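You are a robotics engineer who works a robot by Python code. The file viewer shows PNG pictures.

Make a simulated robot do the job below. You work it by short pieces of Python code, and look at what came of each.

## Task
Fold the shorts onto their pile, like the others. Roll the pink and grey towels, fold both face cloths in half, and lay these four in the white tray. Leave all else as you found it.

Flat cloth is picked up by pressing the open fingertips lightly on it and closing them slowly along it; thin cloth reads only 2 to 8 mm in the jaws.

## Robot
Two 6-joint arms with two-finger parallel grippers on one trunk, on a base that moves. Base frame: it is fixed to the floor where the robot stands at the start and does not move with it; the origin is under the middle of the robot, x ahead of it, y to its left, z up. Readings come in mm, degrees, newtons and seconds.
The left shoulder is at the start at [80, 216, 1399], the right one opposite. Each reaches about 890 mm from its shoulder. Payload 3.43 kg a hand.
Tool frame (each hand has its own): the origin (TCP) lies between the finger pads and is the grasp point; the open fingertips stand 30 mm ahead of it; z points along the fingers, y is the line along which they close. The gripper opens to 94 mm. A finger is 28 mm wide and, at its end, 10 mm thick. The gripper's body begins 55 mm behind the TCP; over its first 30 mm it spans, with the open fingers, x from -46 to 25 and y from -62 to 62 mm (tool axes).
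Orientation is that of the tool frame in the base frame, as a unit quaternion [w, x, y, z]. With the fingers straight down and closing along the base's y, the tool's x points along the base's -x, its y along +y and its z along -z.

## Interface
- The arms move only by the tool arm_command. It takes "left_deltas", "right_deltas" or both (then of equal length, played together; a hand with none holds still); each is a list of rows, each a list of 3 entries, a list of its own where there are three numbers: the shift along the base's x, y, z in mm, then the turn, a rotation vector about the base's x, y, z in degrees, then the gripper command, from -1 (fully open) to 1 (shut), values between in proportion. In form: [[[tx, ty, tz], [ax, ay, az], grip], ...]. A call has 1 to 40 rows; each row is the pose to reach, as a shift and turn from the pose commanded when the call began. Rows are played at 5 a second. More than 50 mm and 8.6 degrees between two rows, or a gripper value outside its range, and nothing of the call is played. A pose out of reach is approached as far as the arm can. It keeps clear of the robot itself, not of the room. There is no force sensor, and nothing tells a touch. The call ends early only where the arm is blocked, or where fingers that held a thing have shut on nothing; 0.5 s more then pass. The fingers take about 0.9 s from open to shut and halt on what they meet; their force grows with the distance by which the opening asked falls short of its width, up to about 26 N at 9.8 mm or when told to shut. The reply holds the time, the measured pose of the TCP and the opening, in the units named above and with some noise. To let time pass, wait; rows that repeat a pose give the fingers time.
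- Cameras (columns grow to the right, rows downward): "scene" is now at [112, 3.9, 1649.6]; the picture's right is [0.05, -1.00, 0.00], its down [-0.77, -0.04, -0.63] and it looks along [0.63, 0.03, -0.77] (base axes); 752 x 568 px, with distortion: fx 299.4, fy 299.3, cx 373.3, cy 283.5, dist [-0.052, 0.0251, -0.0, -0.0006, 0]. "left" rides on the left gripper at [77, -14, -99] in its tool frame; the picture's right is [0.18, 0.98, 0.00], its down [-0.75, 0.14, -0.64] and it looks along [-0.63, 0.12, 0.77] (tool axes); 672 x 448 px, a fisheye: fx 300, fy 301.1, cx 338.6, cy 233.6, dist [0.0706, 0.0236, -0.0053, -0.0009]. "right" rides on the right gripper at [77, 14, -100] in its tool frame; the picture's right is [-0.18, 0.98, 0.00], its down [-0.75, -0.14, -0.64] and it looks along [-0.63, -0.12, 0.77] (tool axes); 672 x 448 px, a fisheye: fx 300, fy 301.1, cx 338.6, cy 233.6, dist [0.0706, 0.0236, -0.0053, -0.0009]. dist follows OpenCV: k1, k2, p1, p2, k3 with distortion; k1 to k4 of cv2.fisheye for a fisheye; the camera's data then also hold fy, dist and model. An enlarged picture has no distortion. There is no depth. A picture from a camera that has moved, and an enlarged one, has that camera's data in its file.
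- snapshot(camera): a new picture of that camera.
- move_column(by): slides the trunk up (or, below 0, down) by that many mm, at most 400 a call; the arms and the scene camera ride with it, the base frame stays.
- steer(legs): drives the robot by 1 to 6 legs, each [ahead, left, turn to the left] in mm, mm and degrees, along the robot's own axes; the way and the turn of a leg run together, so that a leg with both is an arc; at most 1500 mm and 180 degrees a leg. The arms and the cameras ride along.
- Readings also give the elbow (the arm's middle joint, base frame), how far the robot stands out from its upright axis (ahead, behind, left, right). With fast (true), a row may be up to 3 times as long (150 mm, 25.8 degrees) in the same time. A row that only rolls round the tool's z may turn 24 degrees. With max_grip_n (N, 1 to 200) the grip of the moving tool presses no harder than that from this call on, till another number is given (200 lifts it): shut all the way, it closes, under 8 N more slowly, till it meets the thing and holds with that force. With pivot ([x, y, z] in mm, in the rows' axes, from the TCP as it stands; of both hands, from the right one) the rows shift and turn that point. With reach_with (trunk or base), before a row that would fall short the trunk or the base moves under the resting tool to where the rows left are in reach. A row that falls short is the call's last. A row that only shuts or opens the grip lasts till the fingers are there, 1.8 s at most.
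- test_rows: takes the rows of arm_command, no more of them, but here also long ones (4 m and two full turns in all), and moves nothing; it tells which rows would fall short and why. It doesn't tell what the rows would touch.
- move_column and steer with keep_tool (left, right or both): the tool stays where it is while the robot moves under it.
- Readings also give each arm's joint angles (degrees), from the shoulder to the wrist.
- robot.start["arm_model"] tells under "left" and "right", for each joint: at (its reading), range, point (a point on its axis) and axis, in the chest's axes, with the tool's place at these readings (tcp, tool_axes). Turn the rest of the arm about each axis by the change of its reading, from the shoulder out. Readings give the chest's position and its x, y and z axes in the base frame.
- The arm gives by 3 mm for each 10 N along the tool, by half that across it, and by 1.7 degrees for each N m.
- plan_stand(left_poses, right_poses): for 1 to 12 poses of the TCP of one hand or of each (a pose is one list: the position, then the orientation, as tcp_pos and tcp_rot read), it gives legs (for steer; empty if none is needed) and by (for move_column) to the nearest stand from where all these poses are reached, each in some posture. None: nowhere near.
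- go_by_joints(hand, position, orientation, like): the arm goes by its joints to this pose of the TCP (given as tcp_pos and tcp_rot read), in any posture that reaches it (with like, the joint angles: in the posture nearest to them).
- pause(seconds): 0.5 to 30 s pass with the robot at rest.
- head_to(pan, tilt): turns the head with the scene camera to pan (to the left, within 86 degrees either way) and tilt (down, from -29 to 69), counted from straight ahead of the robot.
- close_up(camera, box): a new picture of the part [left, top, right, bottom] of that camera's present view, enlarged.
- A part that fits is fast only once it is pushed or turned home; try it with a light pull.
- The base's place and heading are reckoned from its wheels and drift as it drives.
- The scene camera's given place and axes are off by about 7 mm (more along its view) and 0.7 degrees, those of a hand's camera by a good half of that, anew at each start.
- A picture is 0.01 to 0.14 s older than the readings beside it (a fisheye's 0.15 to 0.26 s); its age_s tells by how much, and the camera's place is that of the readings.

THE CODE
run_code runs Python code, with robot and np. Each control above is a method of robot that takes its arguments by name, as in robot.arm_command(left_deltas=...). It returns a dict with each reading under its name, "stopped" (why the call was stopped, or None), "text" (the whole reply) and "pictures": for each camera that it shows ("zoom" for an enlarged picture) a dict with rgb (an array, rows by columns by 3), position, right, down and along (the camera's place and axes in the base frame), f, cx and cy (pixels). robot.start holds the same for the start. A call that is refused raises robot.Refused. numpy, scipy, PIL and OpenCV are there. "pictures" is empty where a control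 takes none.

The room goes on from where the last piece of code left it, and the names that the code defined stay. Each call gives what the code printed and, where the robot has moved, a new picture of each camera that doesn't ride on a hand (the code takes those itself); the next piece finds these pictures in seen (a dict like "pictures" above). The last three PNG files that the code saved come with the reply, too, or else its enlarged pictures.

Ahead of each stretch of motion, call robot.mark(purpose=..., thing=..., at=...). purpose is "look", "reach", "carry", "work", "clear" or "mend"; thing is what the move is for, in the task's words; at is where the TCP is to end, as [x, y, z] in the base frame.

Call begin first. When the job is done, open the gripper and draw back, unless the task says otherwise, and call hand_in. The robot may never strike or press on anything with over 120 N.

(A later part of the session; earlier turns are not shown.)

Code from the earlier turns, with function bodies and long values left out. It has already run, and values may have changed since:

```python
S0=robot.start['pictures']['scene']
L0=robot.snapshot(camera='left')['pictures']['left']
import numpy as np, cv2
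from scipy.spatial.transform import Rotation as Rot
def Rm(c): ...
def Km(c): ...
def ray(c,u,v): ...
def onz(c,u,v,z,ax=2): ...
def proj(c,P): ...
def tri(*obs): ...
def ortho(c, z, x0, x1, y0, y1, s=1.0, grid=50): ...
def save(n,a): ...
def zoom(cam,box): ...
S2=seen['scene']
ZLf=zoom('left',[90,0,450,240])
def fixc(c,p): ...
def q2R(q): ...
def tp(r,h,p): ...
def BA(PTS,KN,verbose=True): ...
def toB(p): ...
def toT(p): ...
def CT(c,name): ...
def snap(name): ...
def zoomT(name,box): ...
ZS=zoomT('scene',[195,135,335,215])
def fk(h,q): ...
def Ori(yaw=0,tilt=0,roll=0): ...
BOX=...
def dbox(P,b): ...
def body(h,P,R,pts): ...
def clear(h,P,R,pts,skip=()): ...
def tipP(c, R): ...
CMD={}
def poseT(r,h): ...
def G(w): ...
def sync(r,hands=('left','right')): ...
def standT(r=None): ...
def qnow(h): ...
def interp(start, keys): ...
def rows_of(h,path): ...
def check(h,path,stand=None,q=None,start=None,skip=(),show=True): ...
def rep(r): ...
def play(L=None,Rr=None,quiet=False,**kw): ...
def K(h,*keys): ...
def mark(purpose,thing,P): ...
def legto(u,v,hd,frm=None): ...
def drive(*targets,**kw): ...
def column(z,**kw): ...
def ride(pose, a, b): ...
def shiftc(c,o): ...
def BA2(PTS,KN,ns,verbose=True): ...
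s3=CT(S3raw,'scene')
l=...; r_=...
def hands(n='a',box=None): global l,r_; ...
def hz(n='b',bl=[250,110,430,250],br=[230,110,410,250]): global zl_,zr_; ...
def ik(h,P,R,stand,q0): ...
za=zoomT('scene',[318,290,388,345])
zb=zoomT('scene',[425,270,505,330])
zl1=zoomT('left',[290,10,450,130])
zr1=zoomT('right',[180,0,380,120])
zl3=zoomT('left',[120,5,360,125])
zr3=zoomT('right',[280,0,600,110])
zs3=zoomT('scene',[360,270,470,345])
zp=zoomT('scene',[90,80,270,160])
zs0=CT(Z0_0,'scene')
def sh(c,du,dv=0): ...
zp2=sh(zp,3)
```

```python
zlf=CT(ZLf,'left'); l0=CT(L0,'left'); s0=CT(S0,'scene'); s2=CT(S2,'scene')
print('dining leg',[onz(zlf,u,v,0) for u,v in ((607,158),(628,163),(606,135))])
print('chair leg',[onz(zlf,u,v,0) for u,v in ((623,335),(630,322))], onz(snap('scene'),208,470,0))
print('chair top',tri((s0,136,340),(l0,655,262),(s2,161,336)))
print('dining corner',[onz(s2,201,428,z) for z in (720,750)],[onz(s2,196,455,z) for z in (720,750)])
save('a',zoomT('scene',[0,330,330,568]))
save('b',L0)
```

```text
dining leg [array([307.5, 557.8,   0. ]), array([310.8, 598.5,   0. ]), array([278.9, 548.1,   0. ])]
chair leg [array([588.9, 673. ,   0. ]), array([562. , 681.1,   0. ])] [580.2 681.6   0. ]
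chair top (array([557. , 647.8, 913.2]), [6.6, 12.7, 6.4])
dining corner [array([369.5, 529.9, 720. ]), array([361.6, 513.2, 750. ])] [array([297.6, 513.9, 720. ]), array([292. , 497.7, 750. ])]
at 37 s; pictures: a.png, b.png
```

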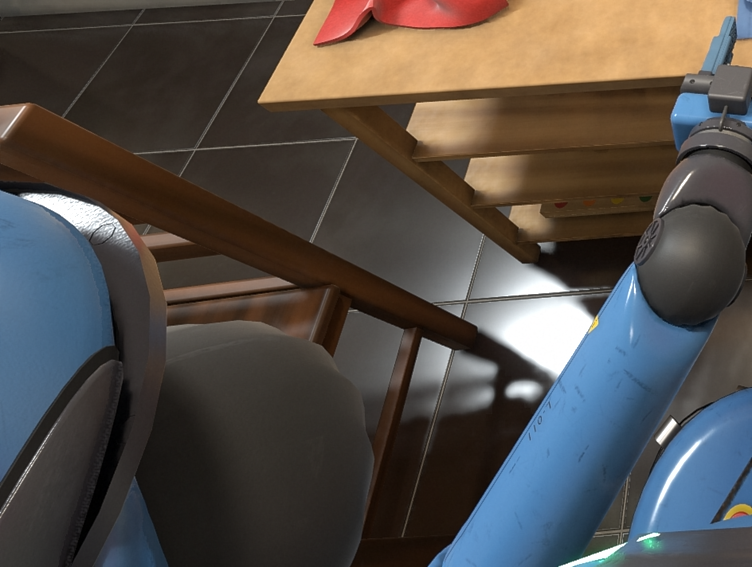

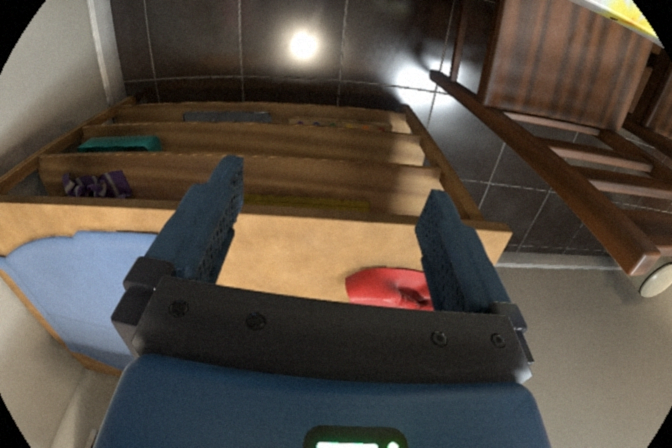

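```python
BOX['shelf']=([1015,-308,1098],[1350,625,1117]); BOX['pile']=([1035,280,1116],[1325,602,1141]); BOX['tray']=([1040,-290,1116],[1335,250,1150]); BOX['table']=([653,-421,0],[1345,620,740])
def dense(h,P,R,pts):
    S=[(a,r) for a,r,_ in body(h,P,R,pts)]
    for x in (-30,10):
        for y in (-45,-15,15,45):
            for z in (-70,-105): S.append((P+R@[x,y,z],17))
    for z in (-40,-15,15): S.append((P+R@[0,0,z],20))
    return np.array([s[0] for s in S]),np.array([s[1] for s in S])
def both(pl,pr,stand,ql=None,qr=None,show=True):
    ql=qnow('left') if ql is None else ql; qr=qnow('right') if qr is None else qr; m=(1e9,0)
    n=max(len(pl),len(pr))
    for i in range(n):
        a=pl[min(i,len(pl)-1)]; b=pr[min(i,len(pr)-1)]
        ql,_,p1=ik('left',a[0],a[1],stand,ql); qr,_,p2=ik('right',b[0],b[1],stand,qr)
        A,ra=dense('left',a[0],a[1],p1); B,rb=dense('right',b[0],b[1],p2)
        d=(np.linalg.norm(A[:,None]-B[None],axis=2)-ra[:,None]-rb[None]).min()
        if d<m[0]: m=(round(d),i)
    if show: print('  arms apart',m)
    return m
def Ry(a): return Rot.from_euler('y',a,degrees=True).as_matrix()
def Rz(a): return Rot.from_euler('z',a,degrees=True).as_matrix()
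def Rx(a): return Rot.from_euler('x',a,degrees=True).as_matrix()
def pose_test(stand,L,Rr,ql=(0,30,70,0,-60,0),qr=(0,30,70,0,-60,0)):
    out=[]
    for h,p,q0 in (('left',L,ql),('right',Rr,qr)):
        if p is None: out.append(None); continue
        q,e,pts=ik(h,p[0],p[1],stand,q0); print(' ',h,q.round(),round(e,1),clear(h,p[0],p[1],pts)); out.append(q)
    if L is not None and Rr is not None: both([L],[Rr],stand,out[0],out[1])
    return out
STA=(375,150,-10,1240); STB=(392,212,6,1505)
oL=Ori(2.7,15); oR=Ori(2.7,22)
gL=tipP((965,-80,742),oL); gR=tipP((725,-69,742),oR)
pose_test(STA,(gL,oL),(gR,oR))
for pitch,u,z in ((55,1305,1425),(62,1240,1335),(70,1150,1250),(78,1068,1158)):
    a=Ry(-pitch)@Rz(87.3)@oL; b=Ry(-pitch)@Rz(87.3)@oR
    print(pitch); pose_test(STB,(np.array([u,568,z])-a@[14,0,30],a),(np.array([u,328,z])-b@[14,0,30],b),(0,60,40,0,-40,-90),(0,60,40,0,-40,-90))
```

```text
left [-35.  47.  41. -11. -78.  49.] 0.0 [(81, 'body', 'table'), (113, 'fore', 'shelf')]
  right [-11. -18. 129.   1. -89.  -2.] 0.0 [(77, 'body', 'table'), (184, 'shoulder', 'rail1')]
  arms apart (88, 0)
55
  left [  1.  80.  31. -11. -56.  92.] 0.1 [(72, 'body', 'back'), (279, 'body', 'pile')]
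  right [-15.  81.  29.   5. -52. -81.] 0.0 [(69, 'body', 'back'), (269, 'body', 'tray')]
  arms apart (90, 0)
62
  left [  2.  51.  71.  -9. -60.  91.] 0.0 [(149, 'body', 'back'), (176, 'body', 'pile')]
  right [-18.  52.  68.   0. -56. -79.] 0.1 [(145, 'body', 'back'), (169, 'body', 'tray')]
  arms apart (90, 0)
70
  left [  4.  27.  93.  -7. -50.  91.] 0.0 [(78, 'body', 'pile'), (102, 'body', 'shelf')]
  right [-23.  30.  88.  -7. -47. -75.] 0.0 [(76, 'body', 'pile'), (76, 'body', 'tray')]
  arms apart (90, 0)
78
  left [   6.    8.   98.   -7.  -28. -172.] 330.4 [(37, 'body', 'shelf'), (56, 'body', 'pile')]
  right [-29.  13.  92. -26. -28. -60.] 0.0 [(33, 'body', 'shelf'), (52, 'body', 'pile')]
  arms apart (90, 0)
at 37 s; pictures: none, as the robot has not moved
```

```python
s_now=standT(); s_up=s_now[:3]+(STA[3],)
preL=[tipP((950,-80,835),oL),oL,64]; preR=[tipP((765,-70,830),oR),oR,70]
aL=ride(preL,STA,s_up); aR=ride(preR,STA,s_up); print(aL[0],aR[0])
c0={h:ride(CMD[h],s_now,s_up) for h in CMD}
pL=interp(c0['left'],[(6,[725,-20,905],Ori(-5,45),57),(6,*aL)]); pR=interp(c0['right'],[(6,[600,-228,905],Ori(-2,46),60),(6,*aR)])
qL=check('left',pL,s_up,start=c0['left']); qR=check('right',pR,s_up,start=c0['right']); m=both(pL,pR,s_up)
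```

```text
[ 742.3 -219.9  867.6] [ 554.  -201.5  863.1]
left 12 rows step 40 5.2 short [] 
  q end [-36.  45.  62. -11. -97.  47.] min [ -36.  -22.   62.  -33. -100.   26.] max [-24.  45. 138. -11. -53.  47.] dq 15.0 
  near []
right 12 rows step 27 4.0 short [] 
  q end [ -11.   -5.  135.    1. -108.   -2.] min [ -11.   -9.  129.    1. -108.   -7.] max [ -2.  -2. 138.   8. -61.  -2.] dq 5.0 
  near [((28, 0), ('body', 'rail2'))]
  arms apart (25, 9)
at 37 s; pictures: none, as the robot has not moved
```

```python
mark('reach','shorts',preL[0])
column(STA[3])
pL=K('left',(6,[790,-10,900],Ori(-5,45),57),(7,*aL)); pR=K('right',(6,[580,-228,895],Ori(-2,42),60),(7,*aR))
qL=check('left',pL); qR=check('right',pR); m=both(pL,pR,standT())
t=robot.test_rows(left_deltas=rows_of('left',pL),right_deltas=rows_of('right',pR))['text'];print(t)
if 'every row' in t:
    r=play(pL,pR)
    if not r['stopped']:
        drive((STA[0]+8,STA[1]+3,STA[2]))
        hands()
        z4=zoomT('scene',[330,270,630,490]); save('b',z4); save('o',ortho(z4,748,620,1120,-450,200,s=1.4))
```

```text
left [627.1  89.8 934.6] err [0. 0. 0.] rot 0.0 w 49.0 q [-26. -28. 140. -41. -44.  39.]
right [ 709.4 -264.8  964.7] err [0. 0. 0.] rot 0.0 w 49.9 q [ -1.   0. 126.   9. -57.  -8.]
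stand [ 172.9   35.9  -12.6 1239.9] t 38.5 stopped None
left 13 rows step 44 5.3 short [] 
  q end [-36.  45.  62. -11. -97.  47.] min [-36. -19.  62. -30. -97.  21.] max [-18.  45. 136. -11. -51.  47.] dq 9.0 
  near []
right 13 rows step 34 4.7 short [] 
  q end [ -11.   -5.  135.    1. -108.   -2.] min [ -11.  -11.  129.    1. -108.   -7.] max [ -2.  -3. 139.   8. -62.  -2.] dq 6.0 
  near [((28, 0), ('body', 'rail2'))]
  arms apart (31, 12)
every row is in reach
left [ 741.8 -219.6  868.5] err [-0.5  0.2  0.9] rot 0.2 w 62.6 q [-36.  45.  62. -11. -97.  47.]
right [ 553.9 -201.   863.9] err [-0.   0.5  0.8] rot 0.3 w 69.8 q [ -10.   -5.  135.    1. -108.   -2.]
stand [ 173.    36.4  -12.6 1239.9] t 41.7 stopped None
left [957.2 -79.9 868.8] err [0. 0. 0.] rot 0.0 w 62.6 q [-36.  45.  62. -11. -97.  47.]
right [768.  -70.  864.1] err [0. 0. 0.] rot 0.0 w 69.8 q [ -10.   -5.  135.    1. -108.   -2.]
stand [ 376.4  148.6   -9.8 1239.9] t 44.0 stopped None
at 44 s; pictures: scene, a.png, b.png, o.png
```

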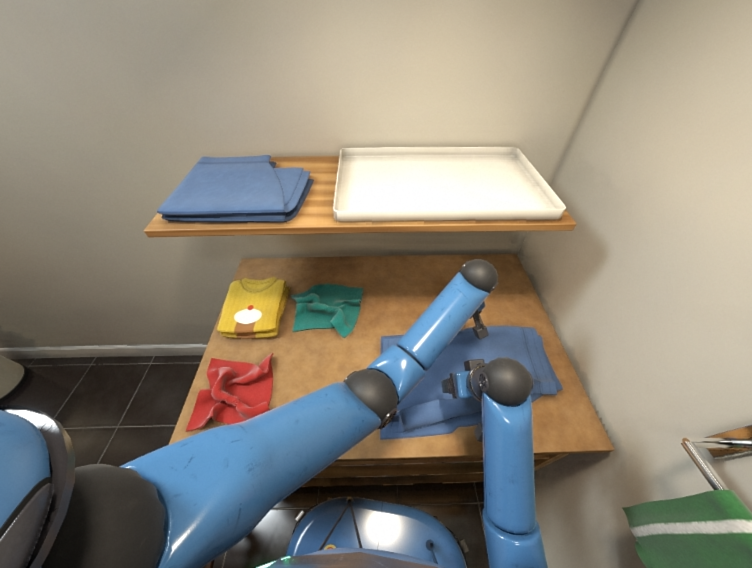

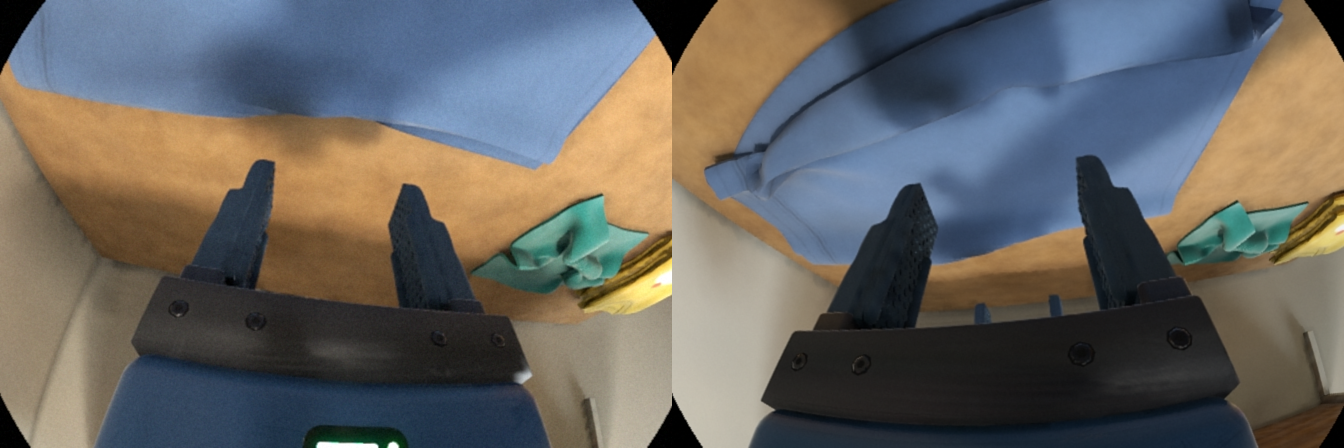

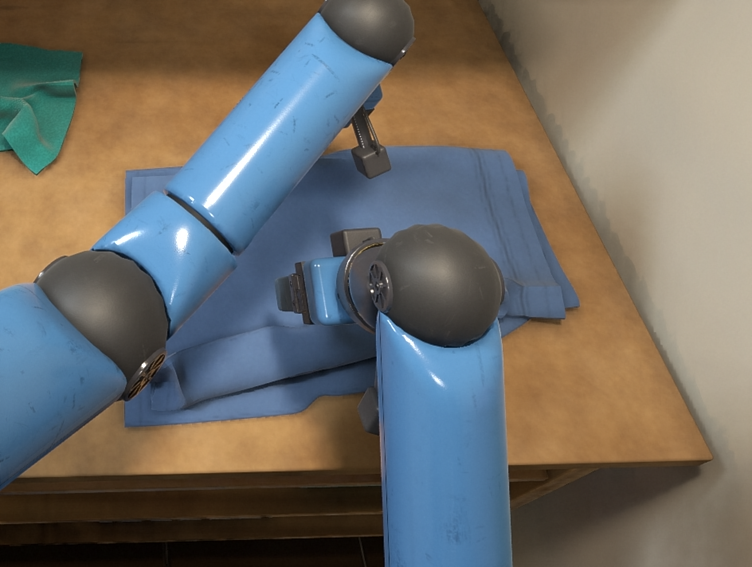

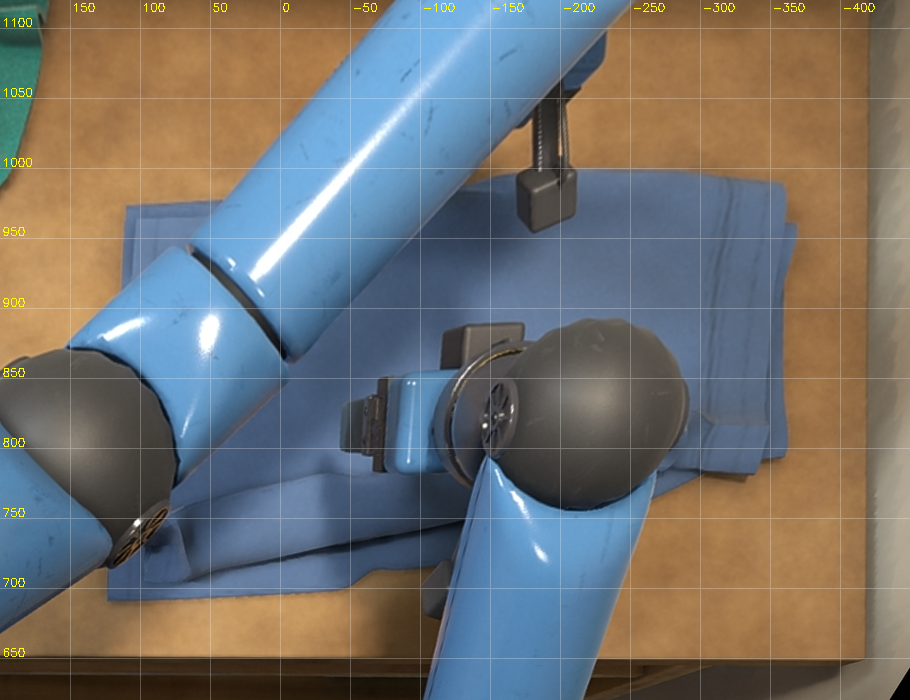

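```python
zr5=zoomT('right',[150,0,450,150]); save('a',zr5['rgb'][::-1,::-1].copy())
zl5=zoomT('left',[180,50,480,190]); save('b',zl5['rgb'][::-1,::-1].copy())
save('o',np.vstack([ortho(l,748,880,1030,-400,150,s=1.8),ortho(r_,760,660,860,-400,150,s=1.8)]))
```

```text
at 44 s; pictures: a.png, b.png, o.png
```

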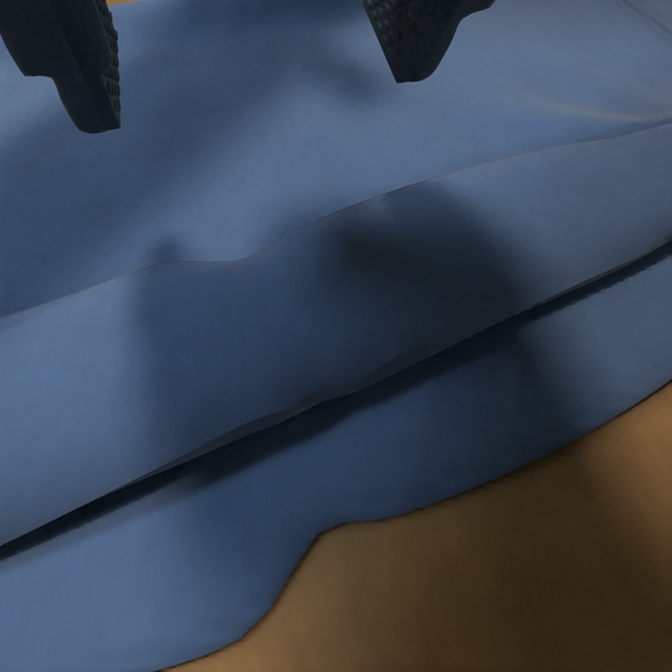

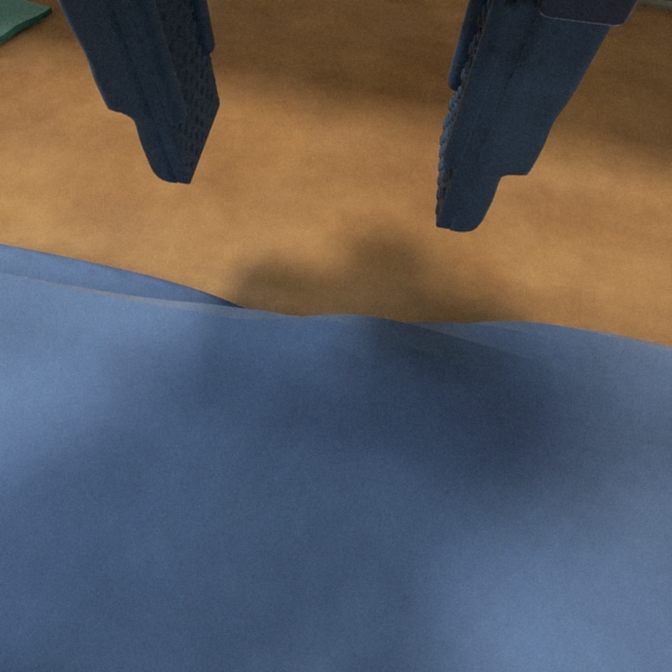

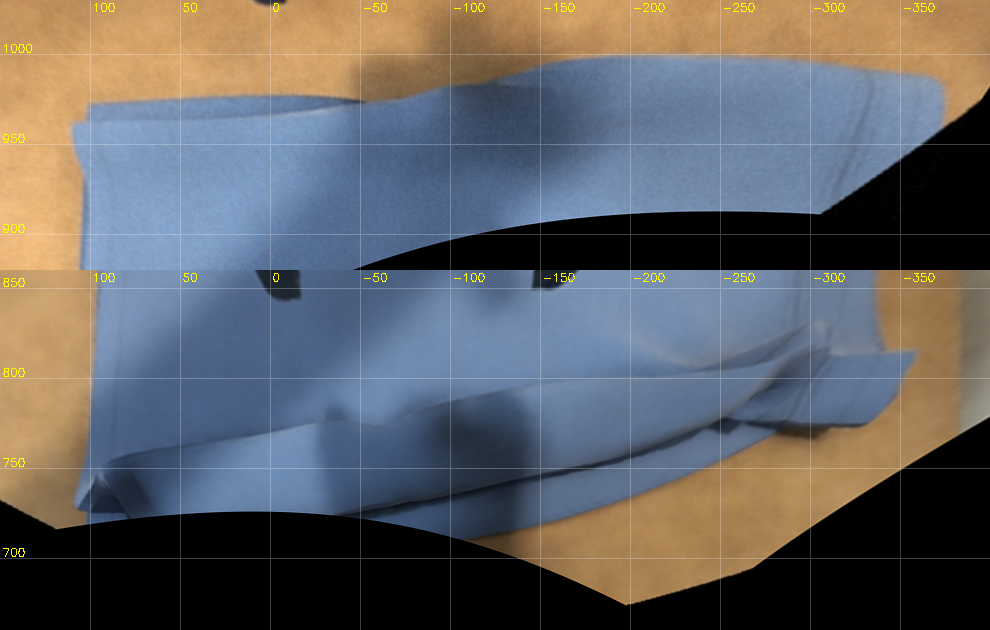

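```python
gL=tipP((960,-81,745.5),oL); 
pL=K('left',(5,gL+[0,0,18],oL,64),(3,gL,oL,64),(4,gL,oL,64))
pR=K('right',(5,tipP((752,-69,768),oR),oR,70),(3,tipP((749,-69,746),oR),oR,70),(4,tipP((729,-69,745.3),oR),oR,70))
check('left',pL);check('right',pR);both(pL,pR,standT())
mark('work','shorts',pR[-1][0]); play(pL,pR)
hands()
z4=zoomT('scene',[330,270,630,490]); save('o',ortho(z4,748,620,1120,-450,200,s=1.4))
```

```text
left 12 rows step 19 0.1 short [] 
  q end [-36.  46.  45. -11. -80.  49.] min [-36.  45.  45. -11. -94.  47.] max [-36.  46.  59. -11. -80.  49.] dq 3.0 
  near []
right 12 rows step 16 0.1 short [] 
  q end [-11. -17. 129.   1. -90.  -1.] min [ -11.  -17.  127.    1. -105.   -1.] max [-11.  -7. 134.   1. -90.  -1.] dq 3.0 
  near []
  arms apart (37, 0)
left [966.5 -80.8 780. ] err [ 0.7 -0.   1.9] rot 0.3 w 62.9 q [-36.  45.  45. -11. -80.  49.]
right [731.5 -68.4 778.8] err [0.7 0.5 0.4] rot 0.3 w 69.8 q [-11. -17. 130.   1. -90.  -2.]
stand [ 377.1  149.7   -9.8 1239.9] t 46.8 stopped None
at 47 s; pictures: scene, a.png, o.png
```

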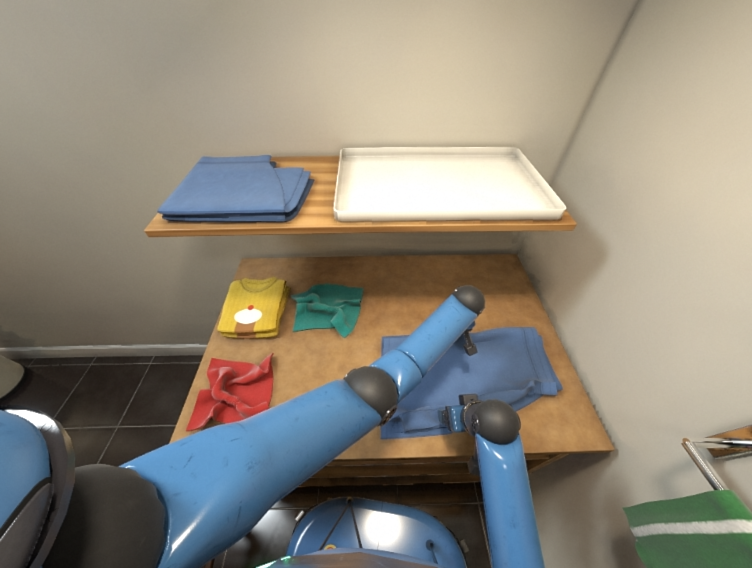

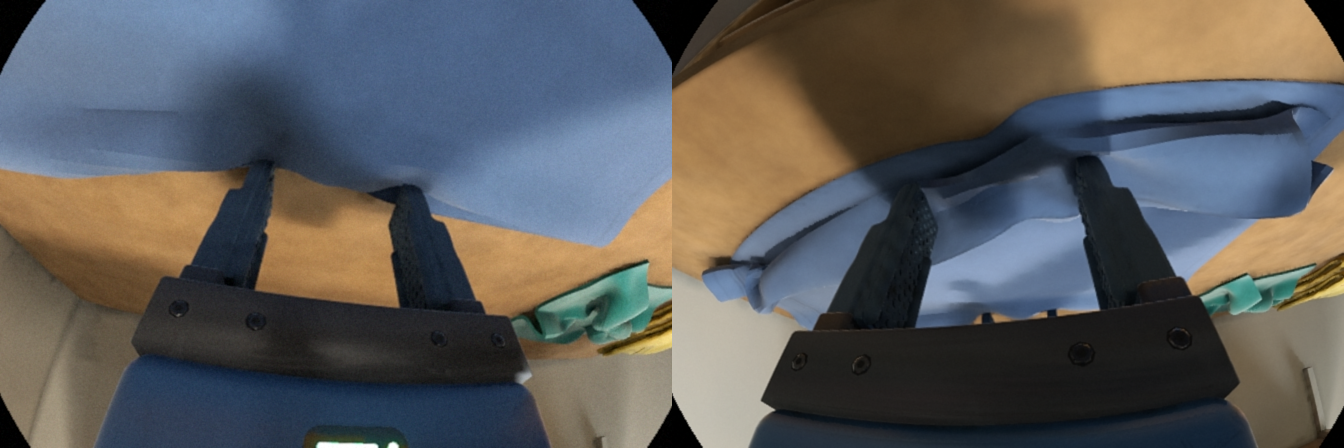

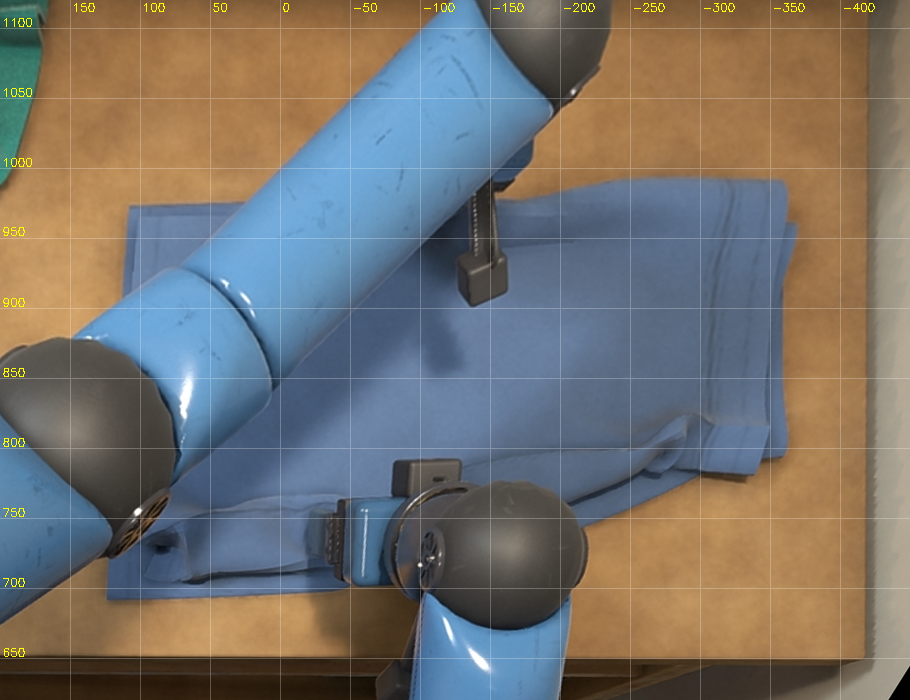

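```python
zr6=zoomT('right',[200,70,480,260]); save('a',zr6['rgb'][::-1,::-1].copy())
zl6=zoomT('left',[210,100,470,260]); save('b',zl6['rgb'][::-1,::-1].copy())
zs6=zoomT('scene',[375,385,475,450]); save('c',zs6)
```

```text
at 47 s; pictures: a.png, b.png, c.png
```

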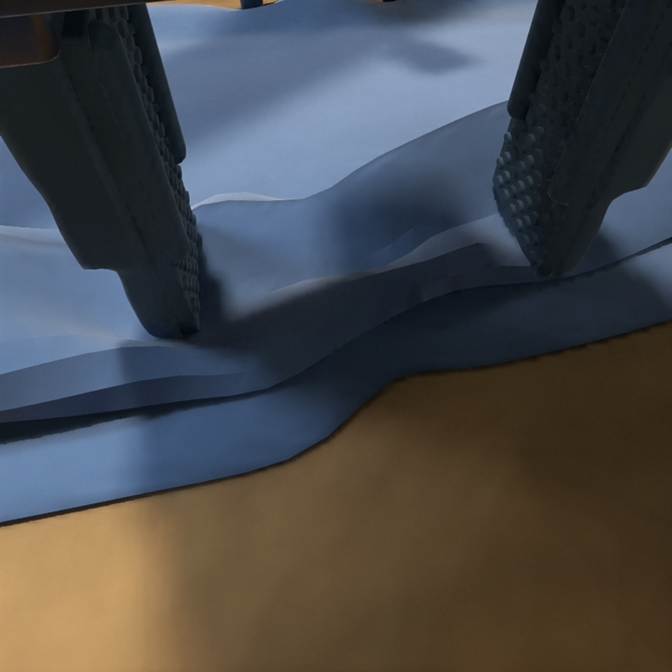

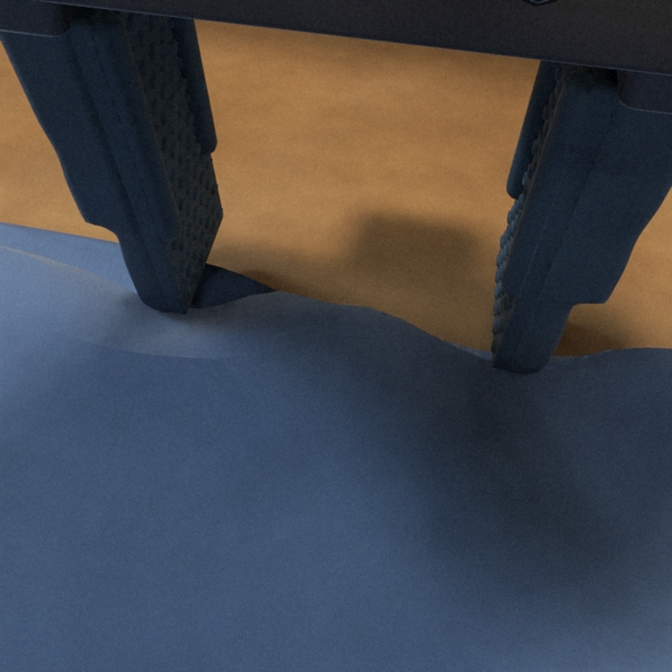

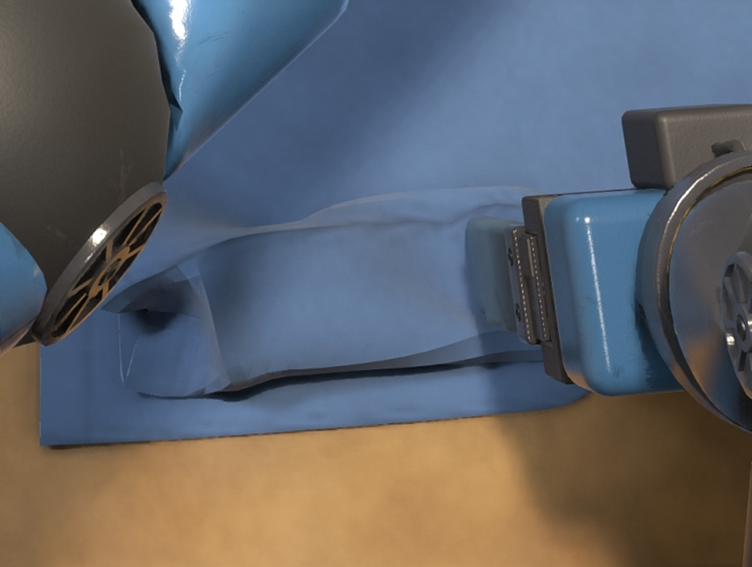

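```python
gL=tipP((959,-81,743),oL); gR=tipP((730,-68,742),oR)
mark('work','shorts',gR)
pL=K('left',(2,gL,oL,64),(7,None,None,0),(1,None,None,0)); pR=K('right',(2,gR,oR,70),(7,None,None,0),(1,None,None,0))
play(pL,pR)
hands(); 
save('b',np.hstack([zoomT('left',[210,80,470,260])['rgb'][::-1,::-1],zoomT('right',[200,70,480,260])['rgb'][::-1,::-1]]))
z4=zoomT('scene',[330,270,630,490]); save('o',z4)
```

```text
left [965.1 -80.8 778.7] err [ 0.4 -0.1  3.1] rot 0.3 w 6.2 q [-36.  46.  44. -11. -80.  50.]
right [732.5 -66.  777.2] err [0.8 1.9 2.1] rot 0.4 w 3.7 q [-11. -17. 129.   0. -90.  -1.]
stand [ 376.7  150.3   -9.8 1239.9] t 56.6 stopped None
at 57 s; pictures: scene, a.png, b.png, o.png
```

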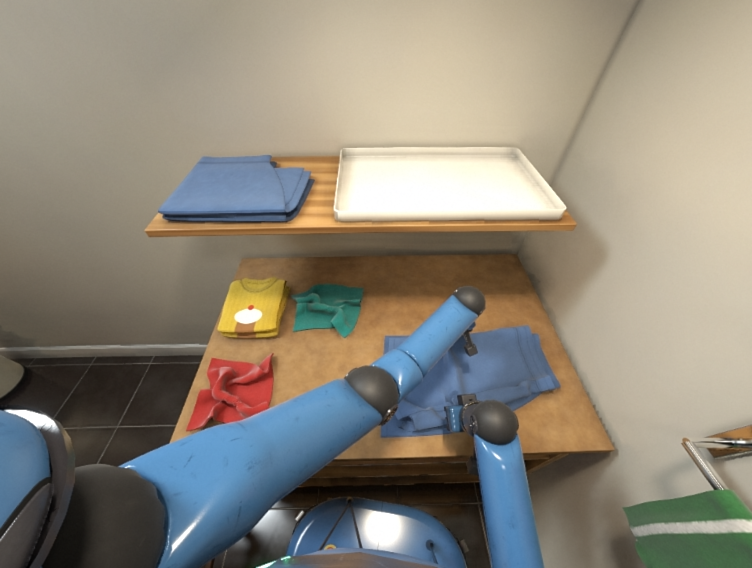

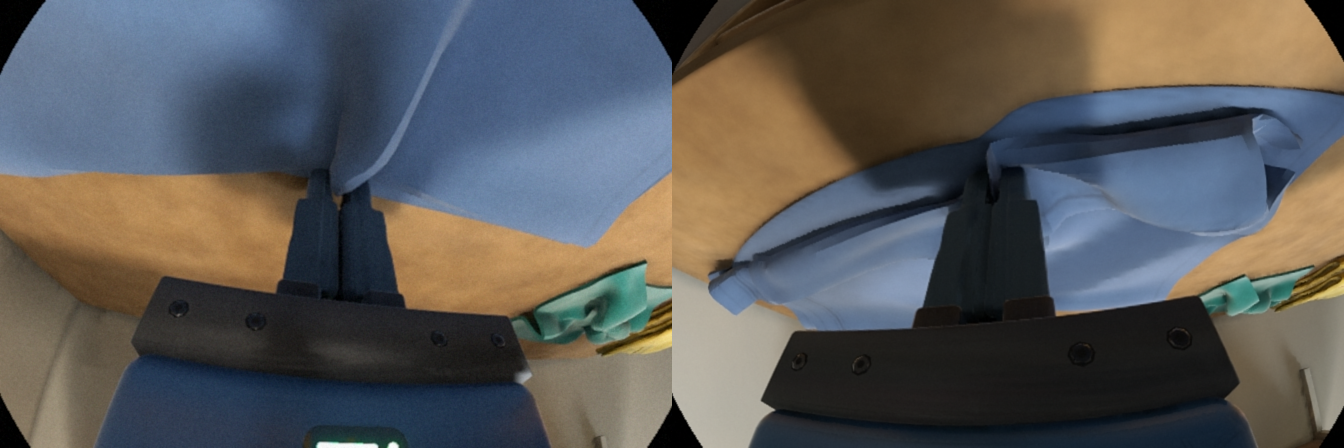

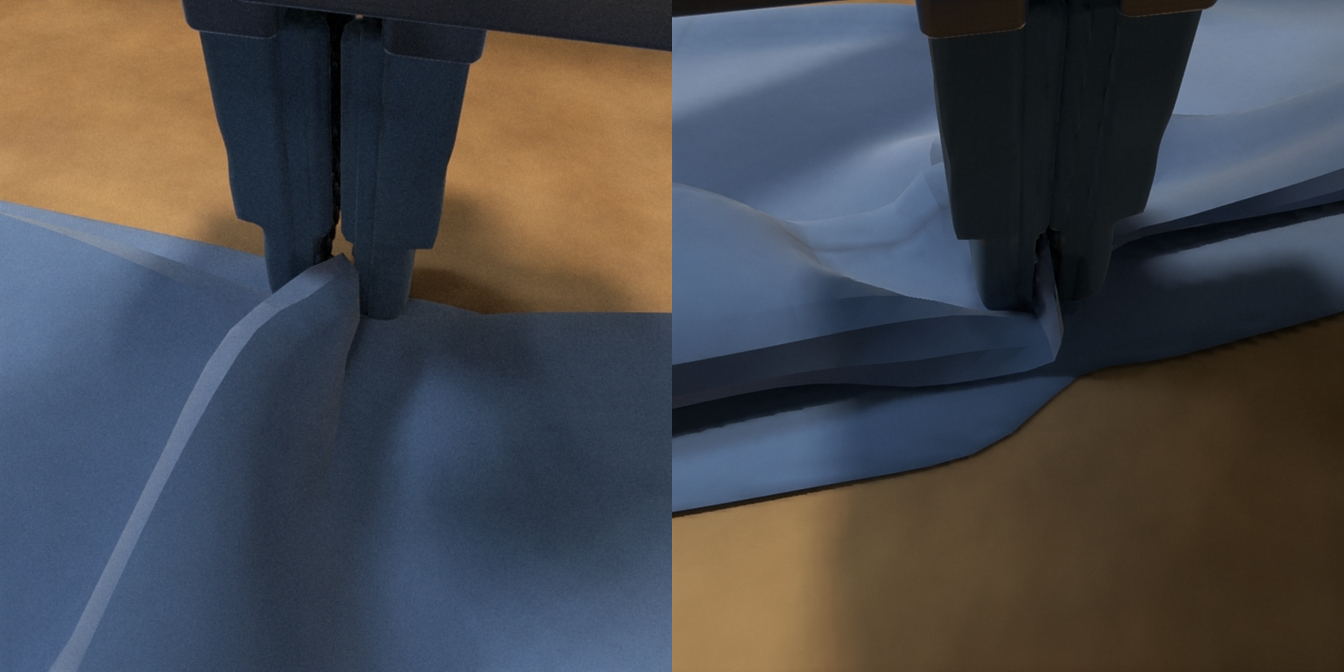

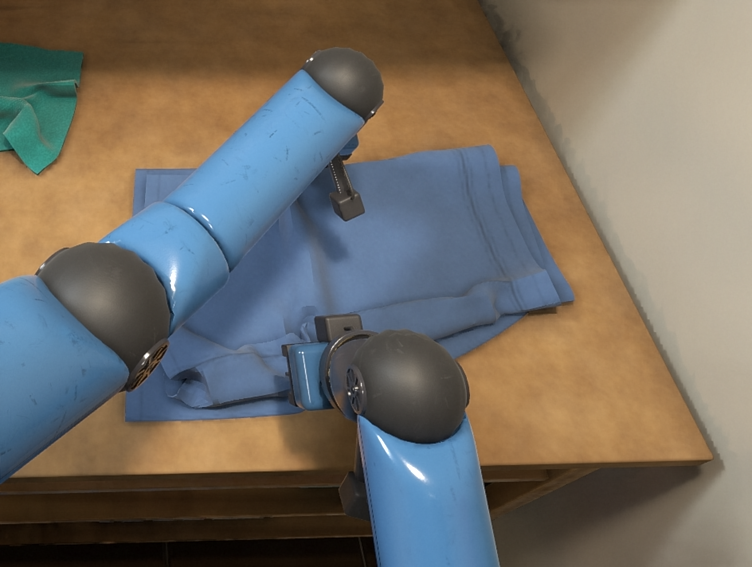

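```python
oR2=Ori(10,36)
PR=CMD['right'][0].copy()
pR=K('right',(3,PR+[12,0,6],None,0),(3,PR+[12,0,8],None,56),(4,tipP((712,-68,762),oR2),oR2,56))
check('right',pR); both([CMD['left']],pR,standT())
mark('mend','shorts',pR[-1][0]); play(None,pR)
hands(); 
zr7=zoomT('right',[170,70,500,280]); save('b',zr7['rgb'][::-1,::-1].copy())
save('o',ortho(r_,743,660,800,-200,60,s=3.5,grid=20))
```

```text
right 10 rows step 15 3.9 short [] 
  q end [ -5. -29. 136.   9. -72. -15.] min [-11. -29. 128.   1. -92. -15.] max [ -5. -15. 136.   9. -72.  -2.] dq 5.0 
  near []
  arms apart (66, 2)
left [965.5 -81.  778.6] err [ 0.8 -0.2  3. ] rot 0.3 w 6.2 q [-36.  46.  44. -11. -80.  50.]
right [706.4 -67.8 795.6] err [0.6 1.3 1.1] rot 0.4 w 55.8 q [ -6. -30. 136.   8. -71. -14.]
stand [ 376.9  150.    -9.8 1239.9] t 59.7 stopped None
at 60 s; pictures: scene, a.png, b.png, o.png
```

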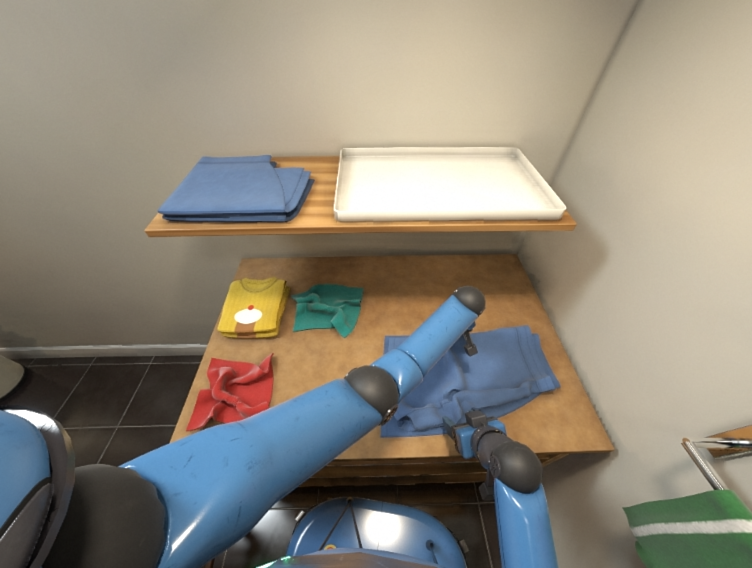

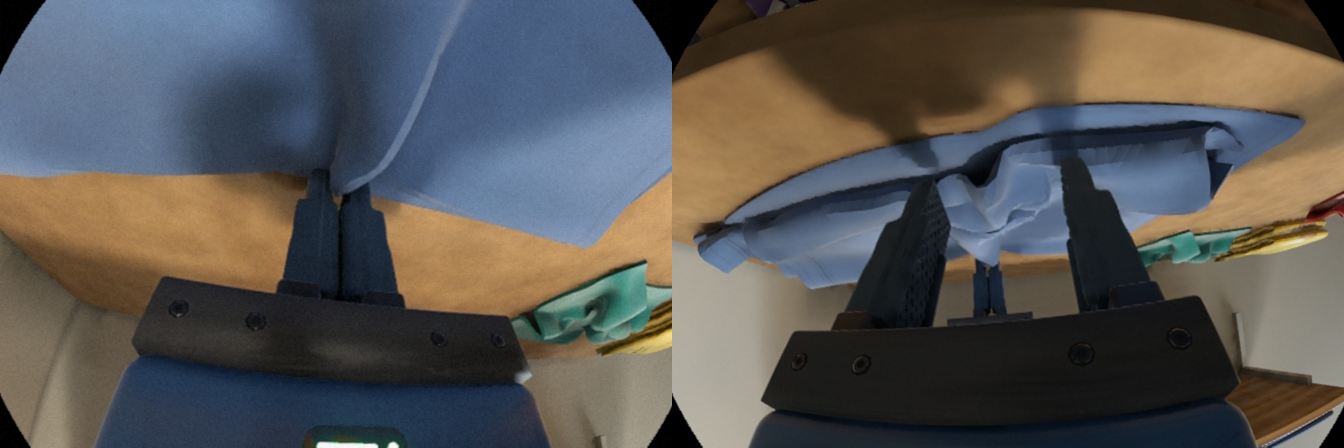

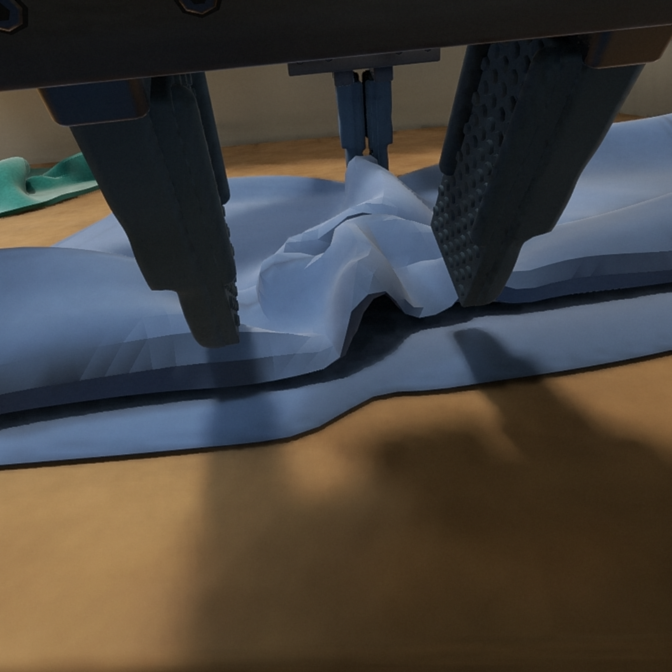

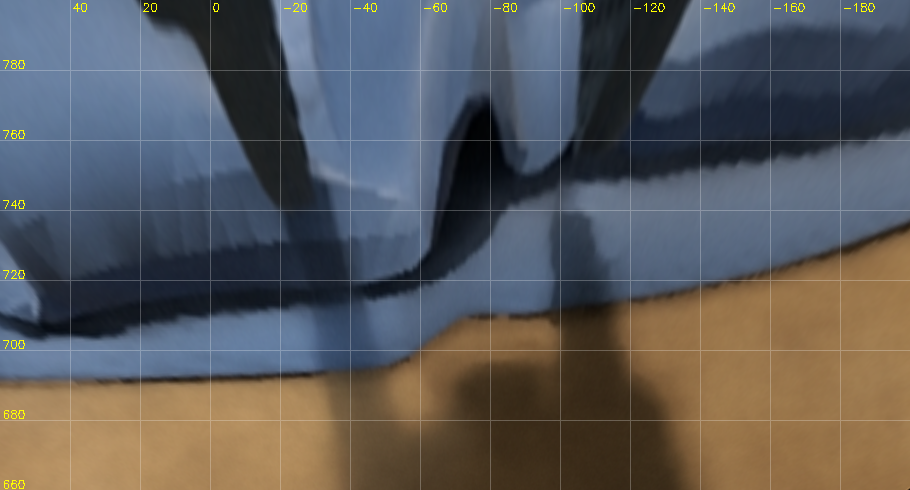

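```python
oR2=Ori(13,36)
gR=tipP((716,-70,740.7),oR2)
pR=K('right',(2,gR+[-2,0,8],oR2,56),(2,gR,oR2,56),(6,None,None,0),(1,None,None,0))
check('right',pR)
mark('mend','shorts',gR); play(None,pR)
hands(); 
zr7=zoomT('right',[200,70,480,260]); save('b',zr7['rgb'][::-1,::-1].copy())
```

```text
right 11 rows step 8 1.5 short [] 
  q end [ -2. -29. 132.  13. -69. -21.] min [ -4. -29. 132.  11. -71. -21.] max [ -2. -29. 134.  13. -69. -18.] dq 3.0 
  near []
left [965.3 -80.8 778.7] err [ 0.6 -0.1  3.1] rot 0.2 w 6.2 q [-36.  46.  44. -11. -80.  50.]
right [710.  -70.  774.8] err [0.1 1.4 1.6] rot 0.2 w 3.4 q [ -3. -29. 132.  12. -69. -21.]
stand [ 376.6  150.4   -9.8 1239.9] t 64.1 stopped None
at 64 s; pictures: scene, a.png, b.png
```

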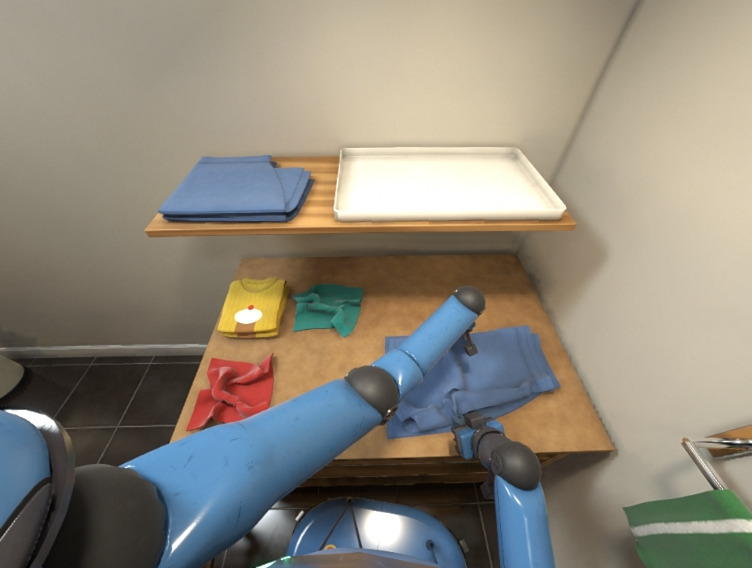

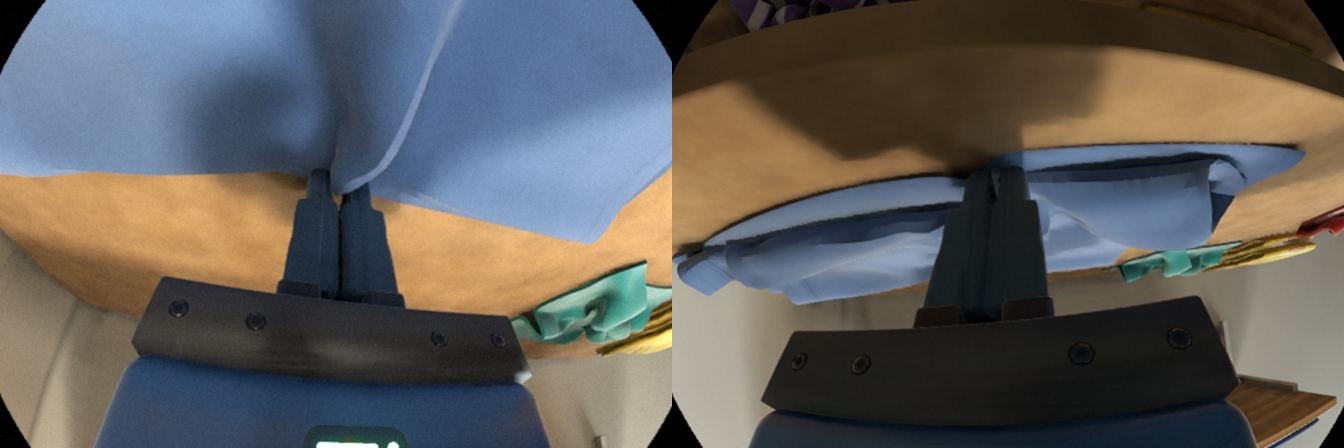

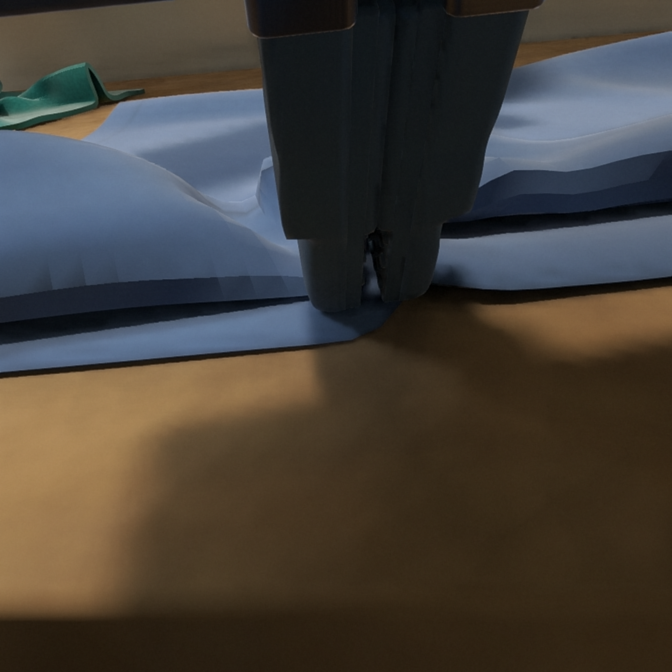

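```python
oR3=Ori(4,36); oL3=Ori(2.7,20)
pL=K('left',(6,tipP((950,-81,815),oL3),oL3,0)); pR=K('right',(6,tipP((706,-70,812),oR3),oR3,0))
check('left',pL);check('right',pR);both(pL,pR,standT())
mark('carry','shorts',pR[-1][0]); play(pL,pR)
hands(); z4=zoomT('scene',[330,270,630,490]); save('o',z4)
```

```text
left 6 rows step 12 0.8 short [] 
  q end [-38.  41.  64. -15. -92.  48.] min [-38.  41.  48. -15. -92.  48.] max [-36.  45.  64. -12. -82.  49.] dq 4.0 
  near []
right 6 rows step 12 1.5 short [] 
  q end [ -9. -29. 145.   3. -80.  -5.] min [ -9. -29. 134.   3. -80. -18.] max [ -3. -29. 145.  11. -71.  -5.] dq 3.0 
  near []
  arms apart (75, 5)
left [953.4 -80.3 847.4] err [ 0.5  0.6 -0.6] rot 0.3 w 4.7 q [-38.  41.  64. -15. -92.  48.]
right [700.5 -69.9 844.2] err [ 0.8  0.5 -0.3] rot 0.2 w 2.8 q [ -9. -28. 145.   3. -80.  -4.]
stand [ 377.9  149.5   -9.8 1239.9] t 65.8 stopped None
at 66 s; pictures: scene, a.png, o.png
```

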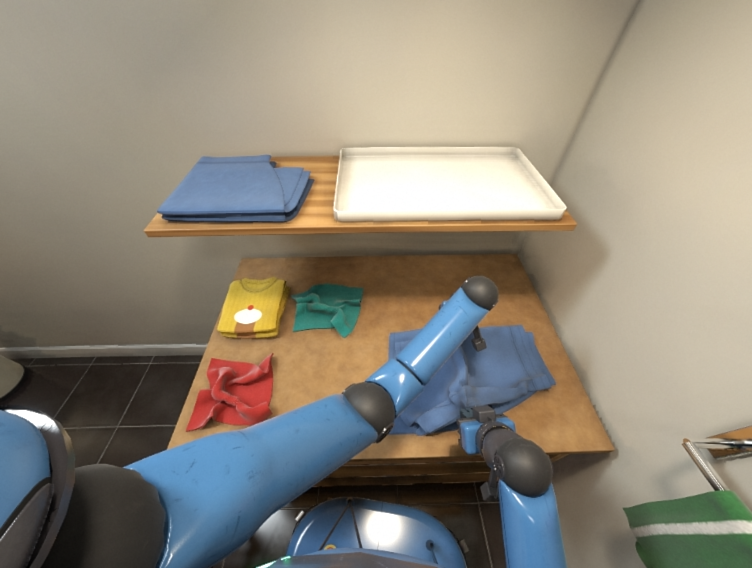

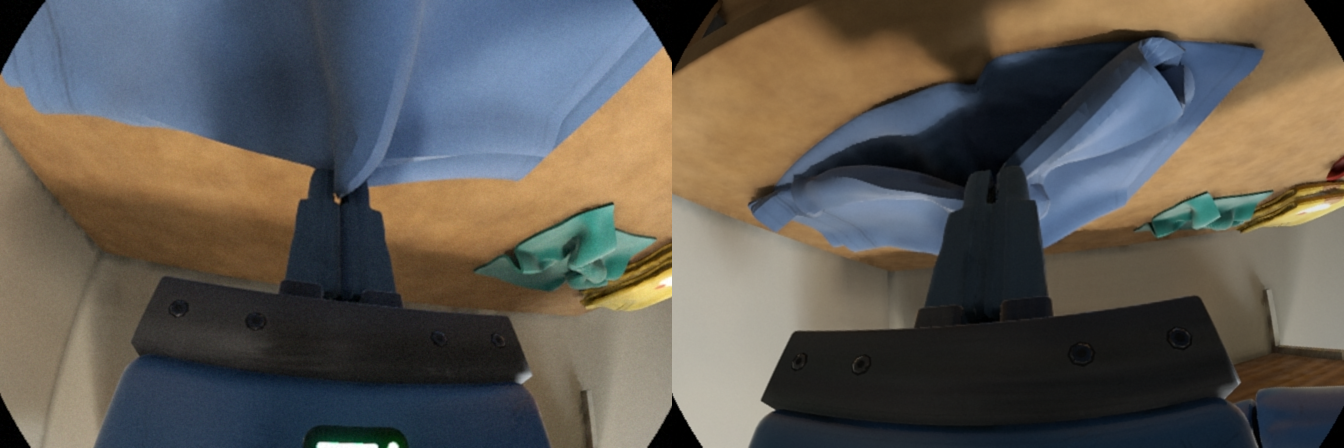

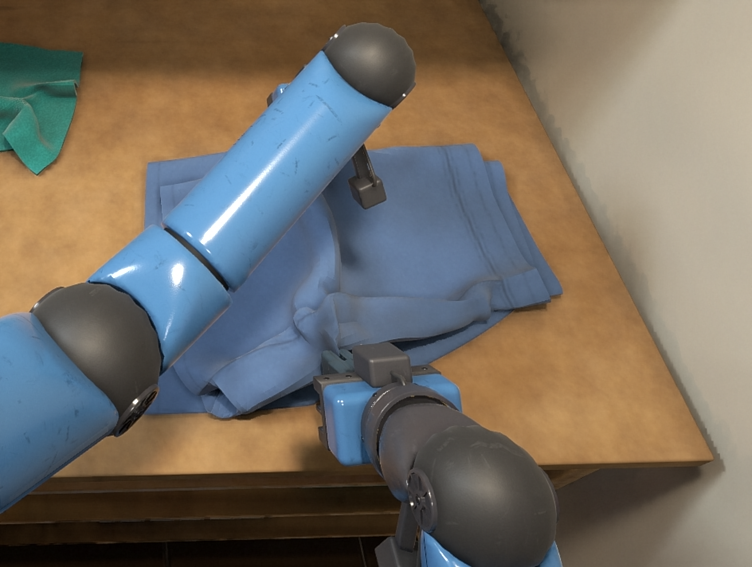

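```python
zr8=zoomT('right',[330,20,600,250]); save('a',zr8['rgb'][::-1,::-1].copy())
zr9=zoomT('right',[60,70,340,270]); save('b',zr9['rgb'][::-1,::-1].copy())
zs8=zoomT('scene',[400,350,560,450]); save('c',zs8)
```

```text
at 66 s; pictures: a.png, b.png, c.png
```

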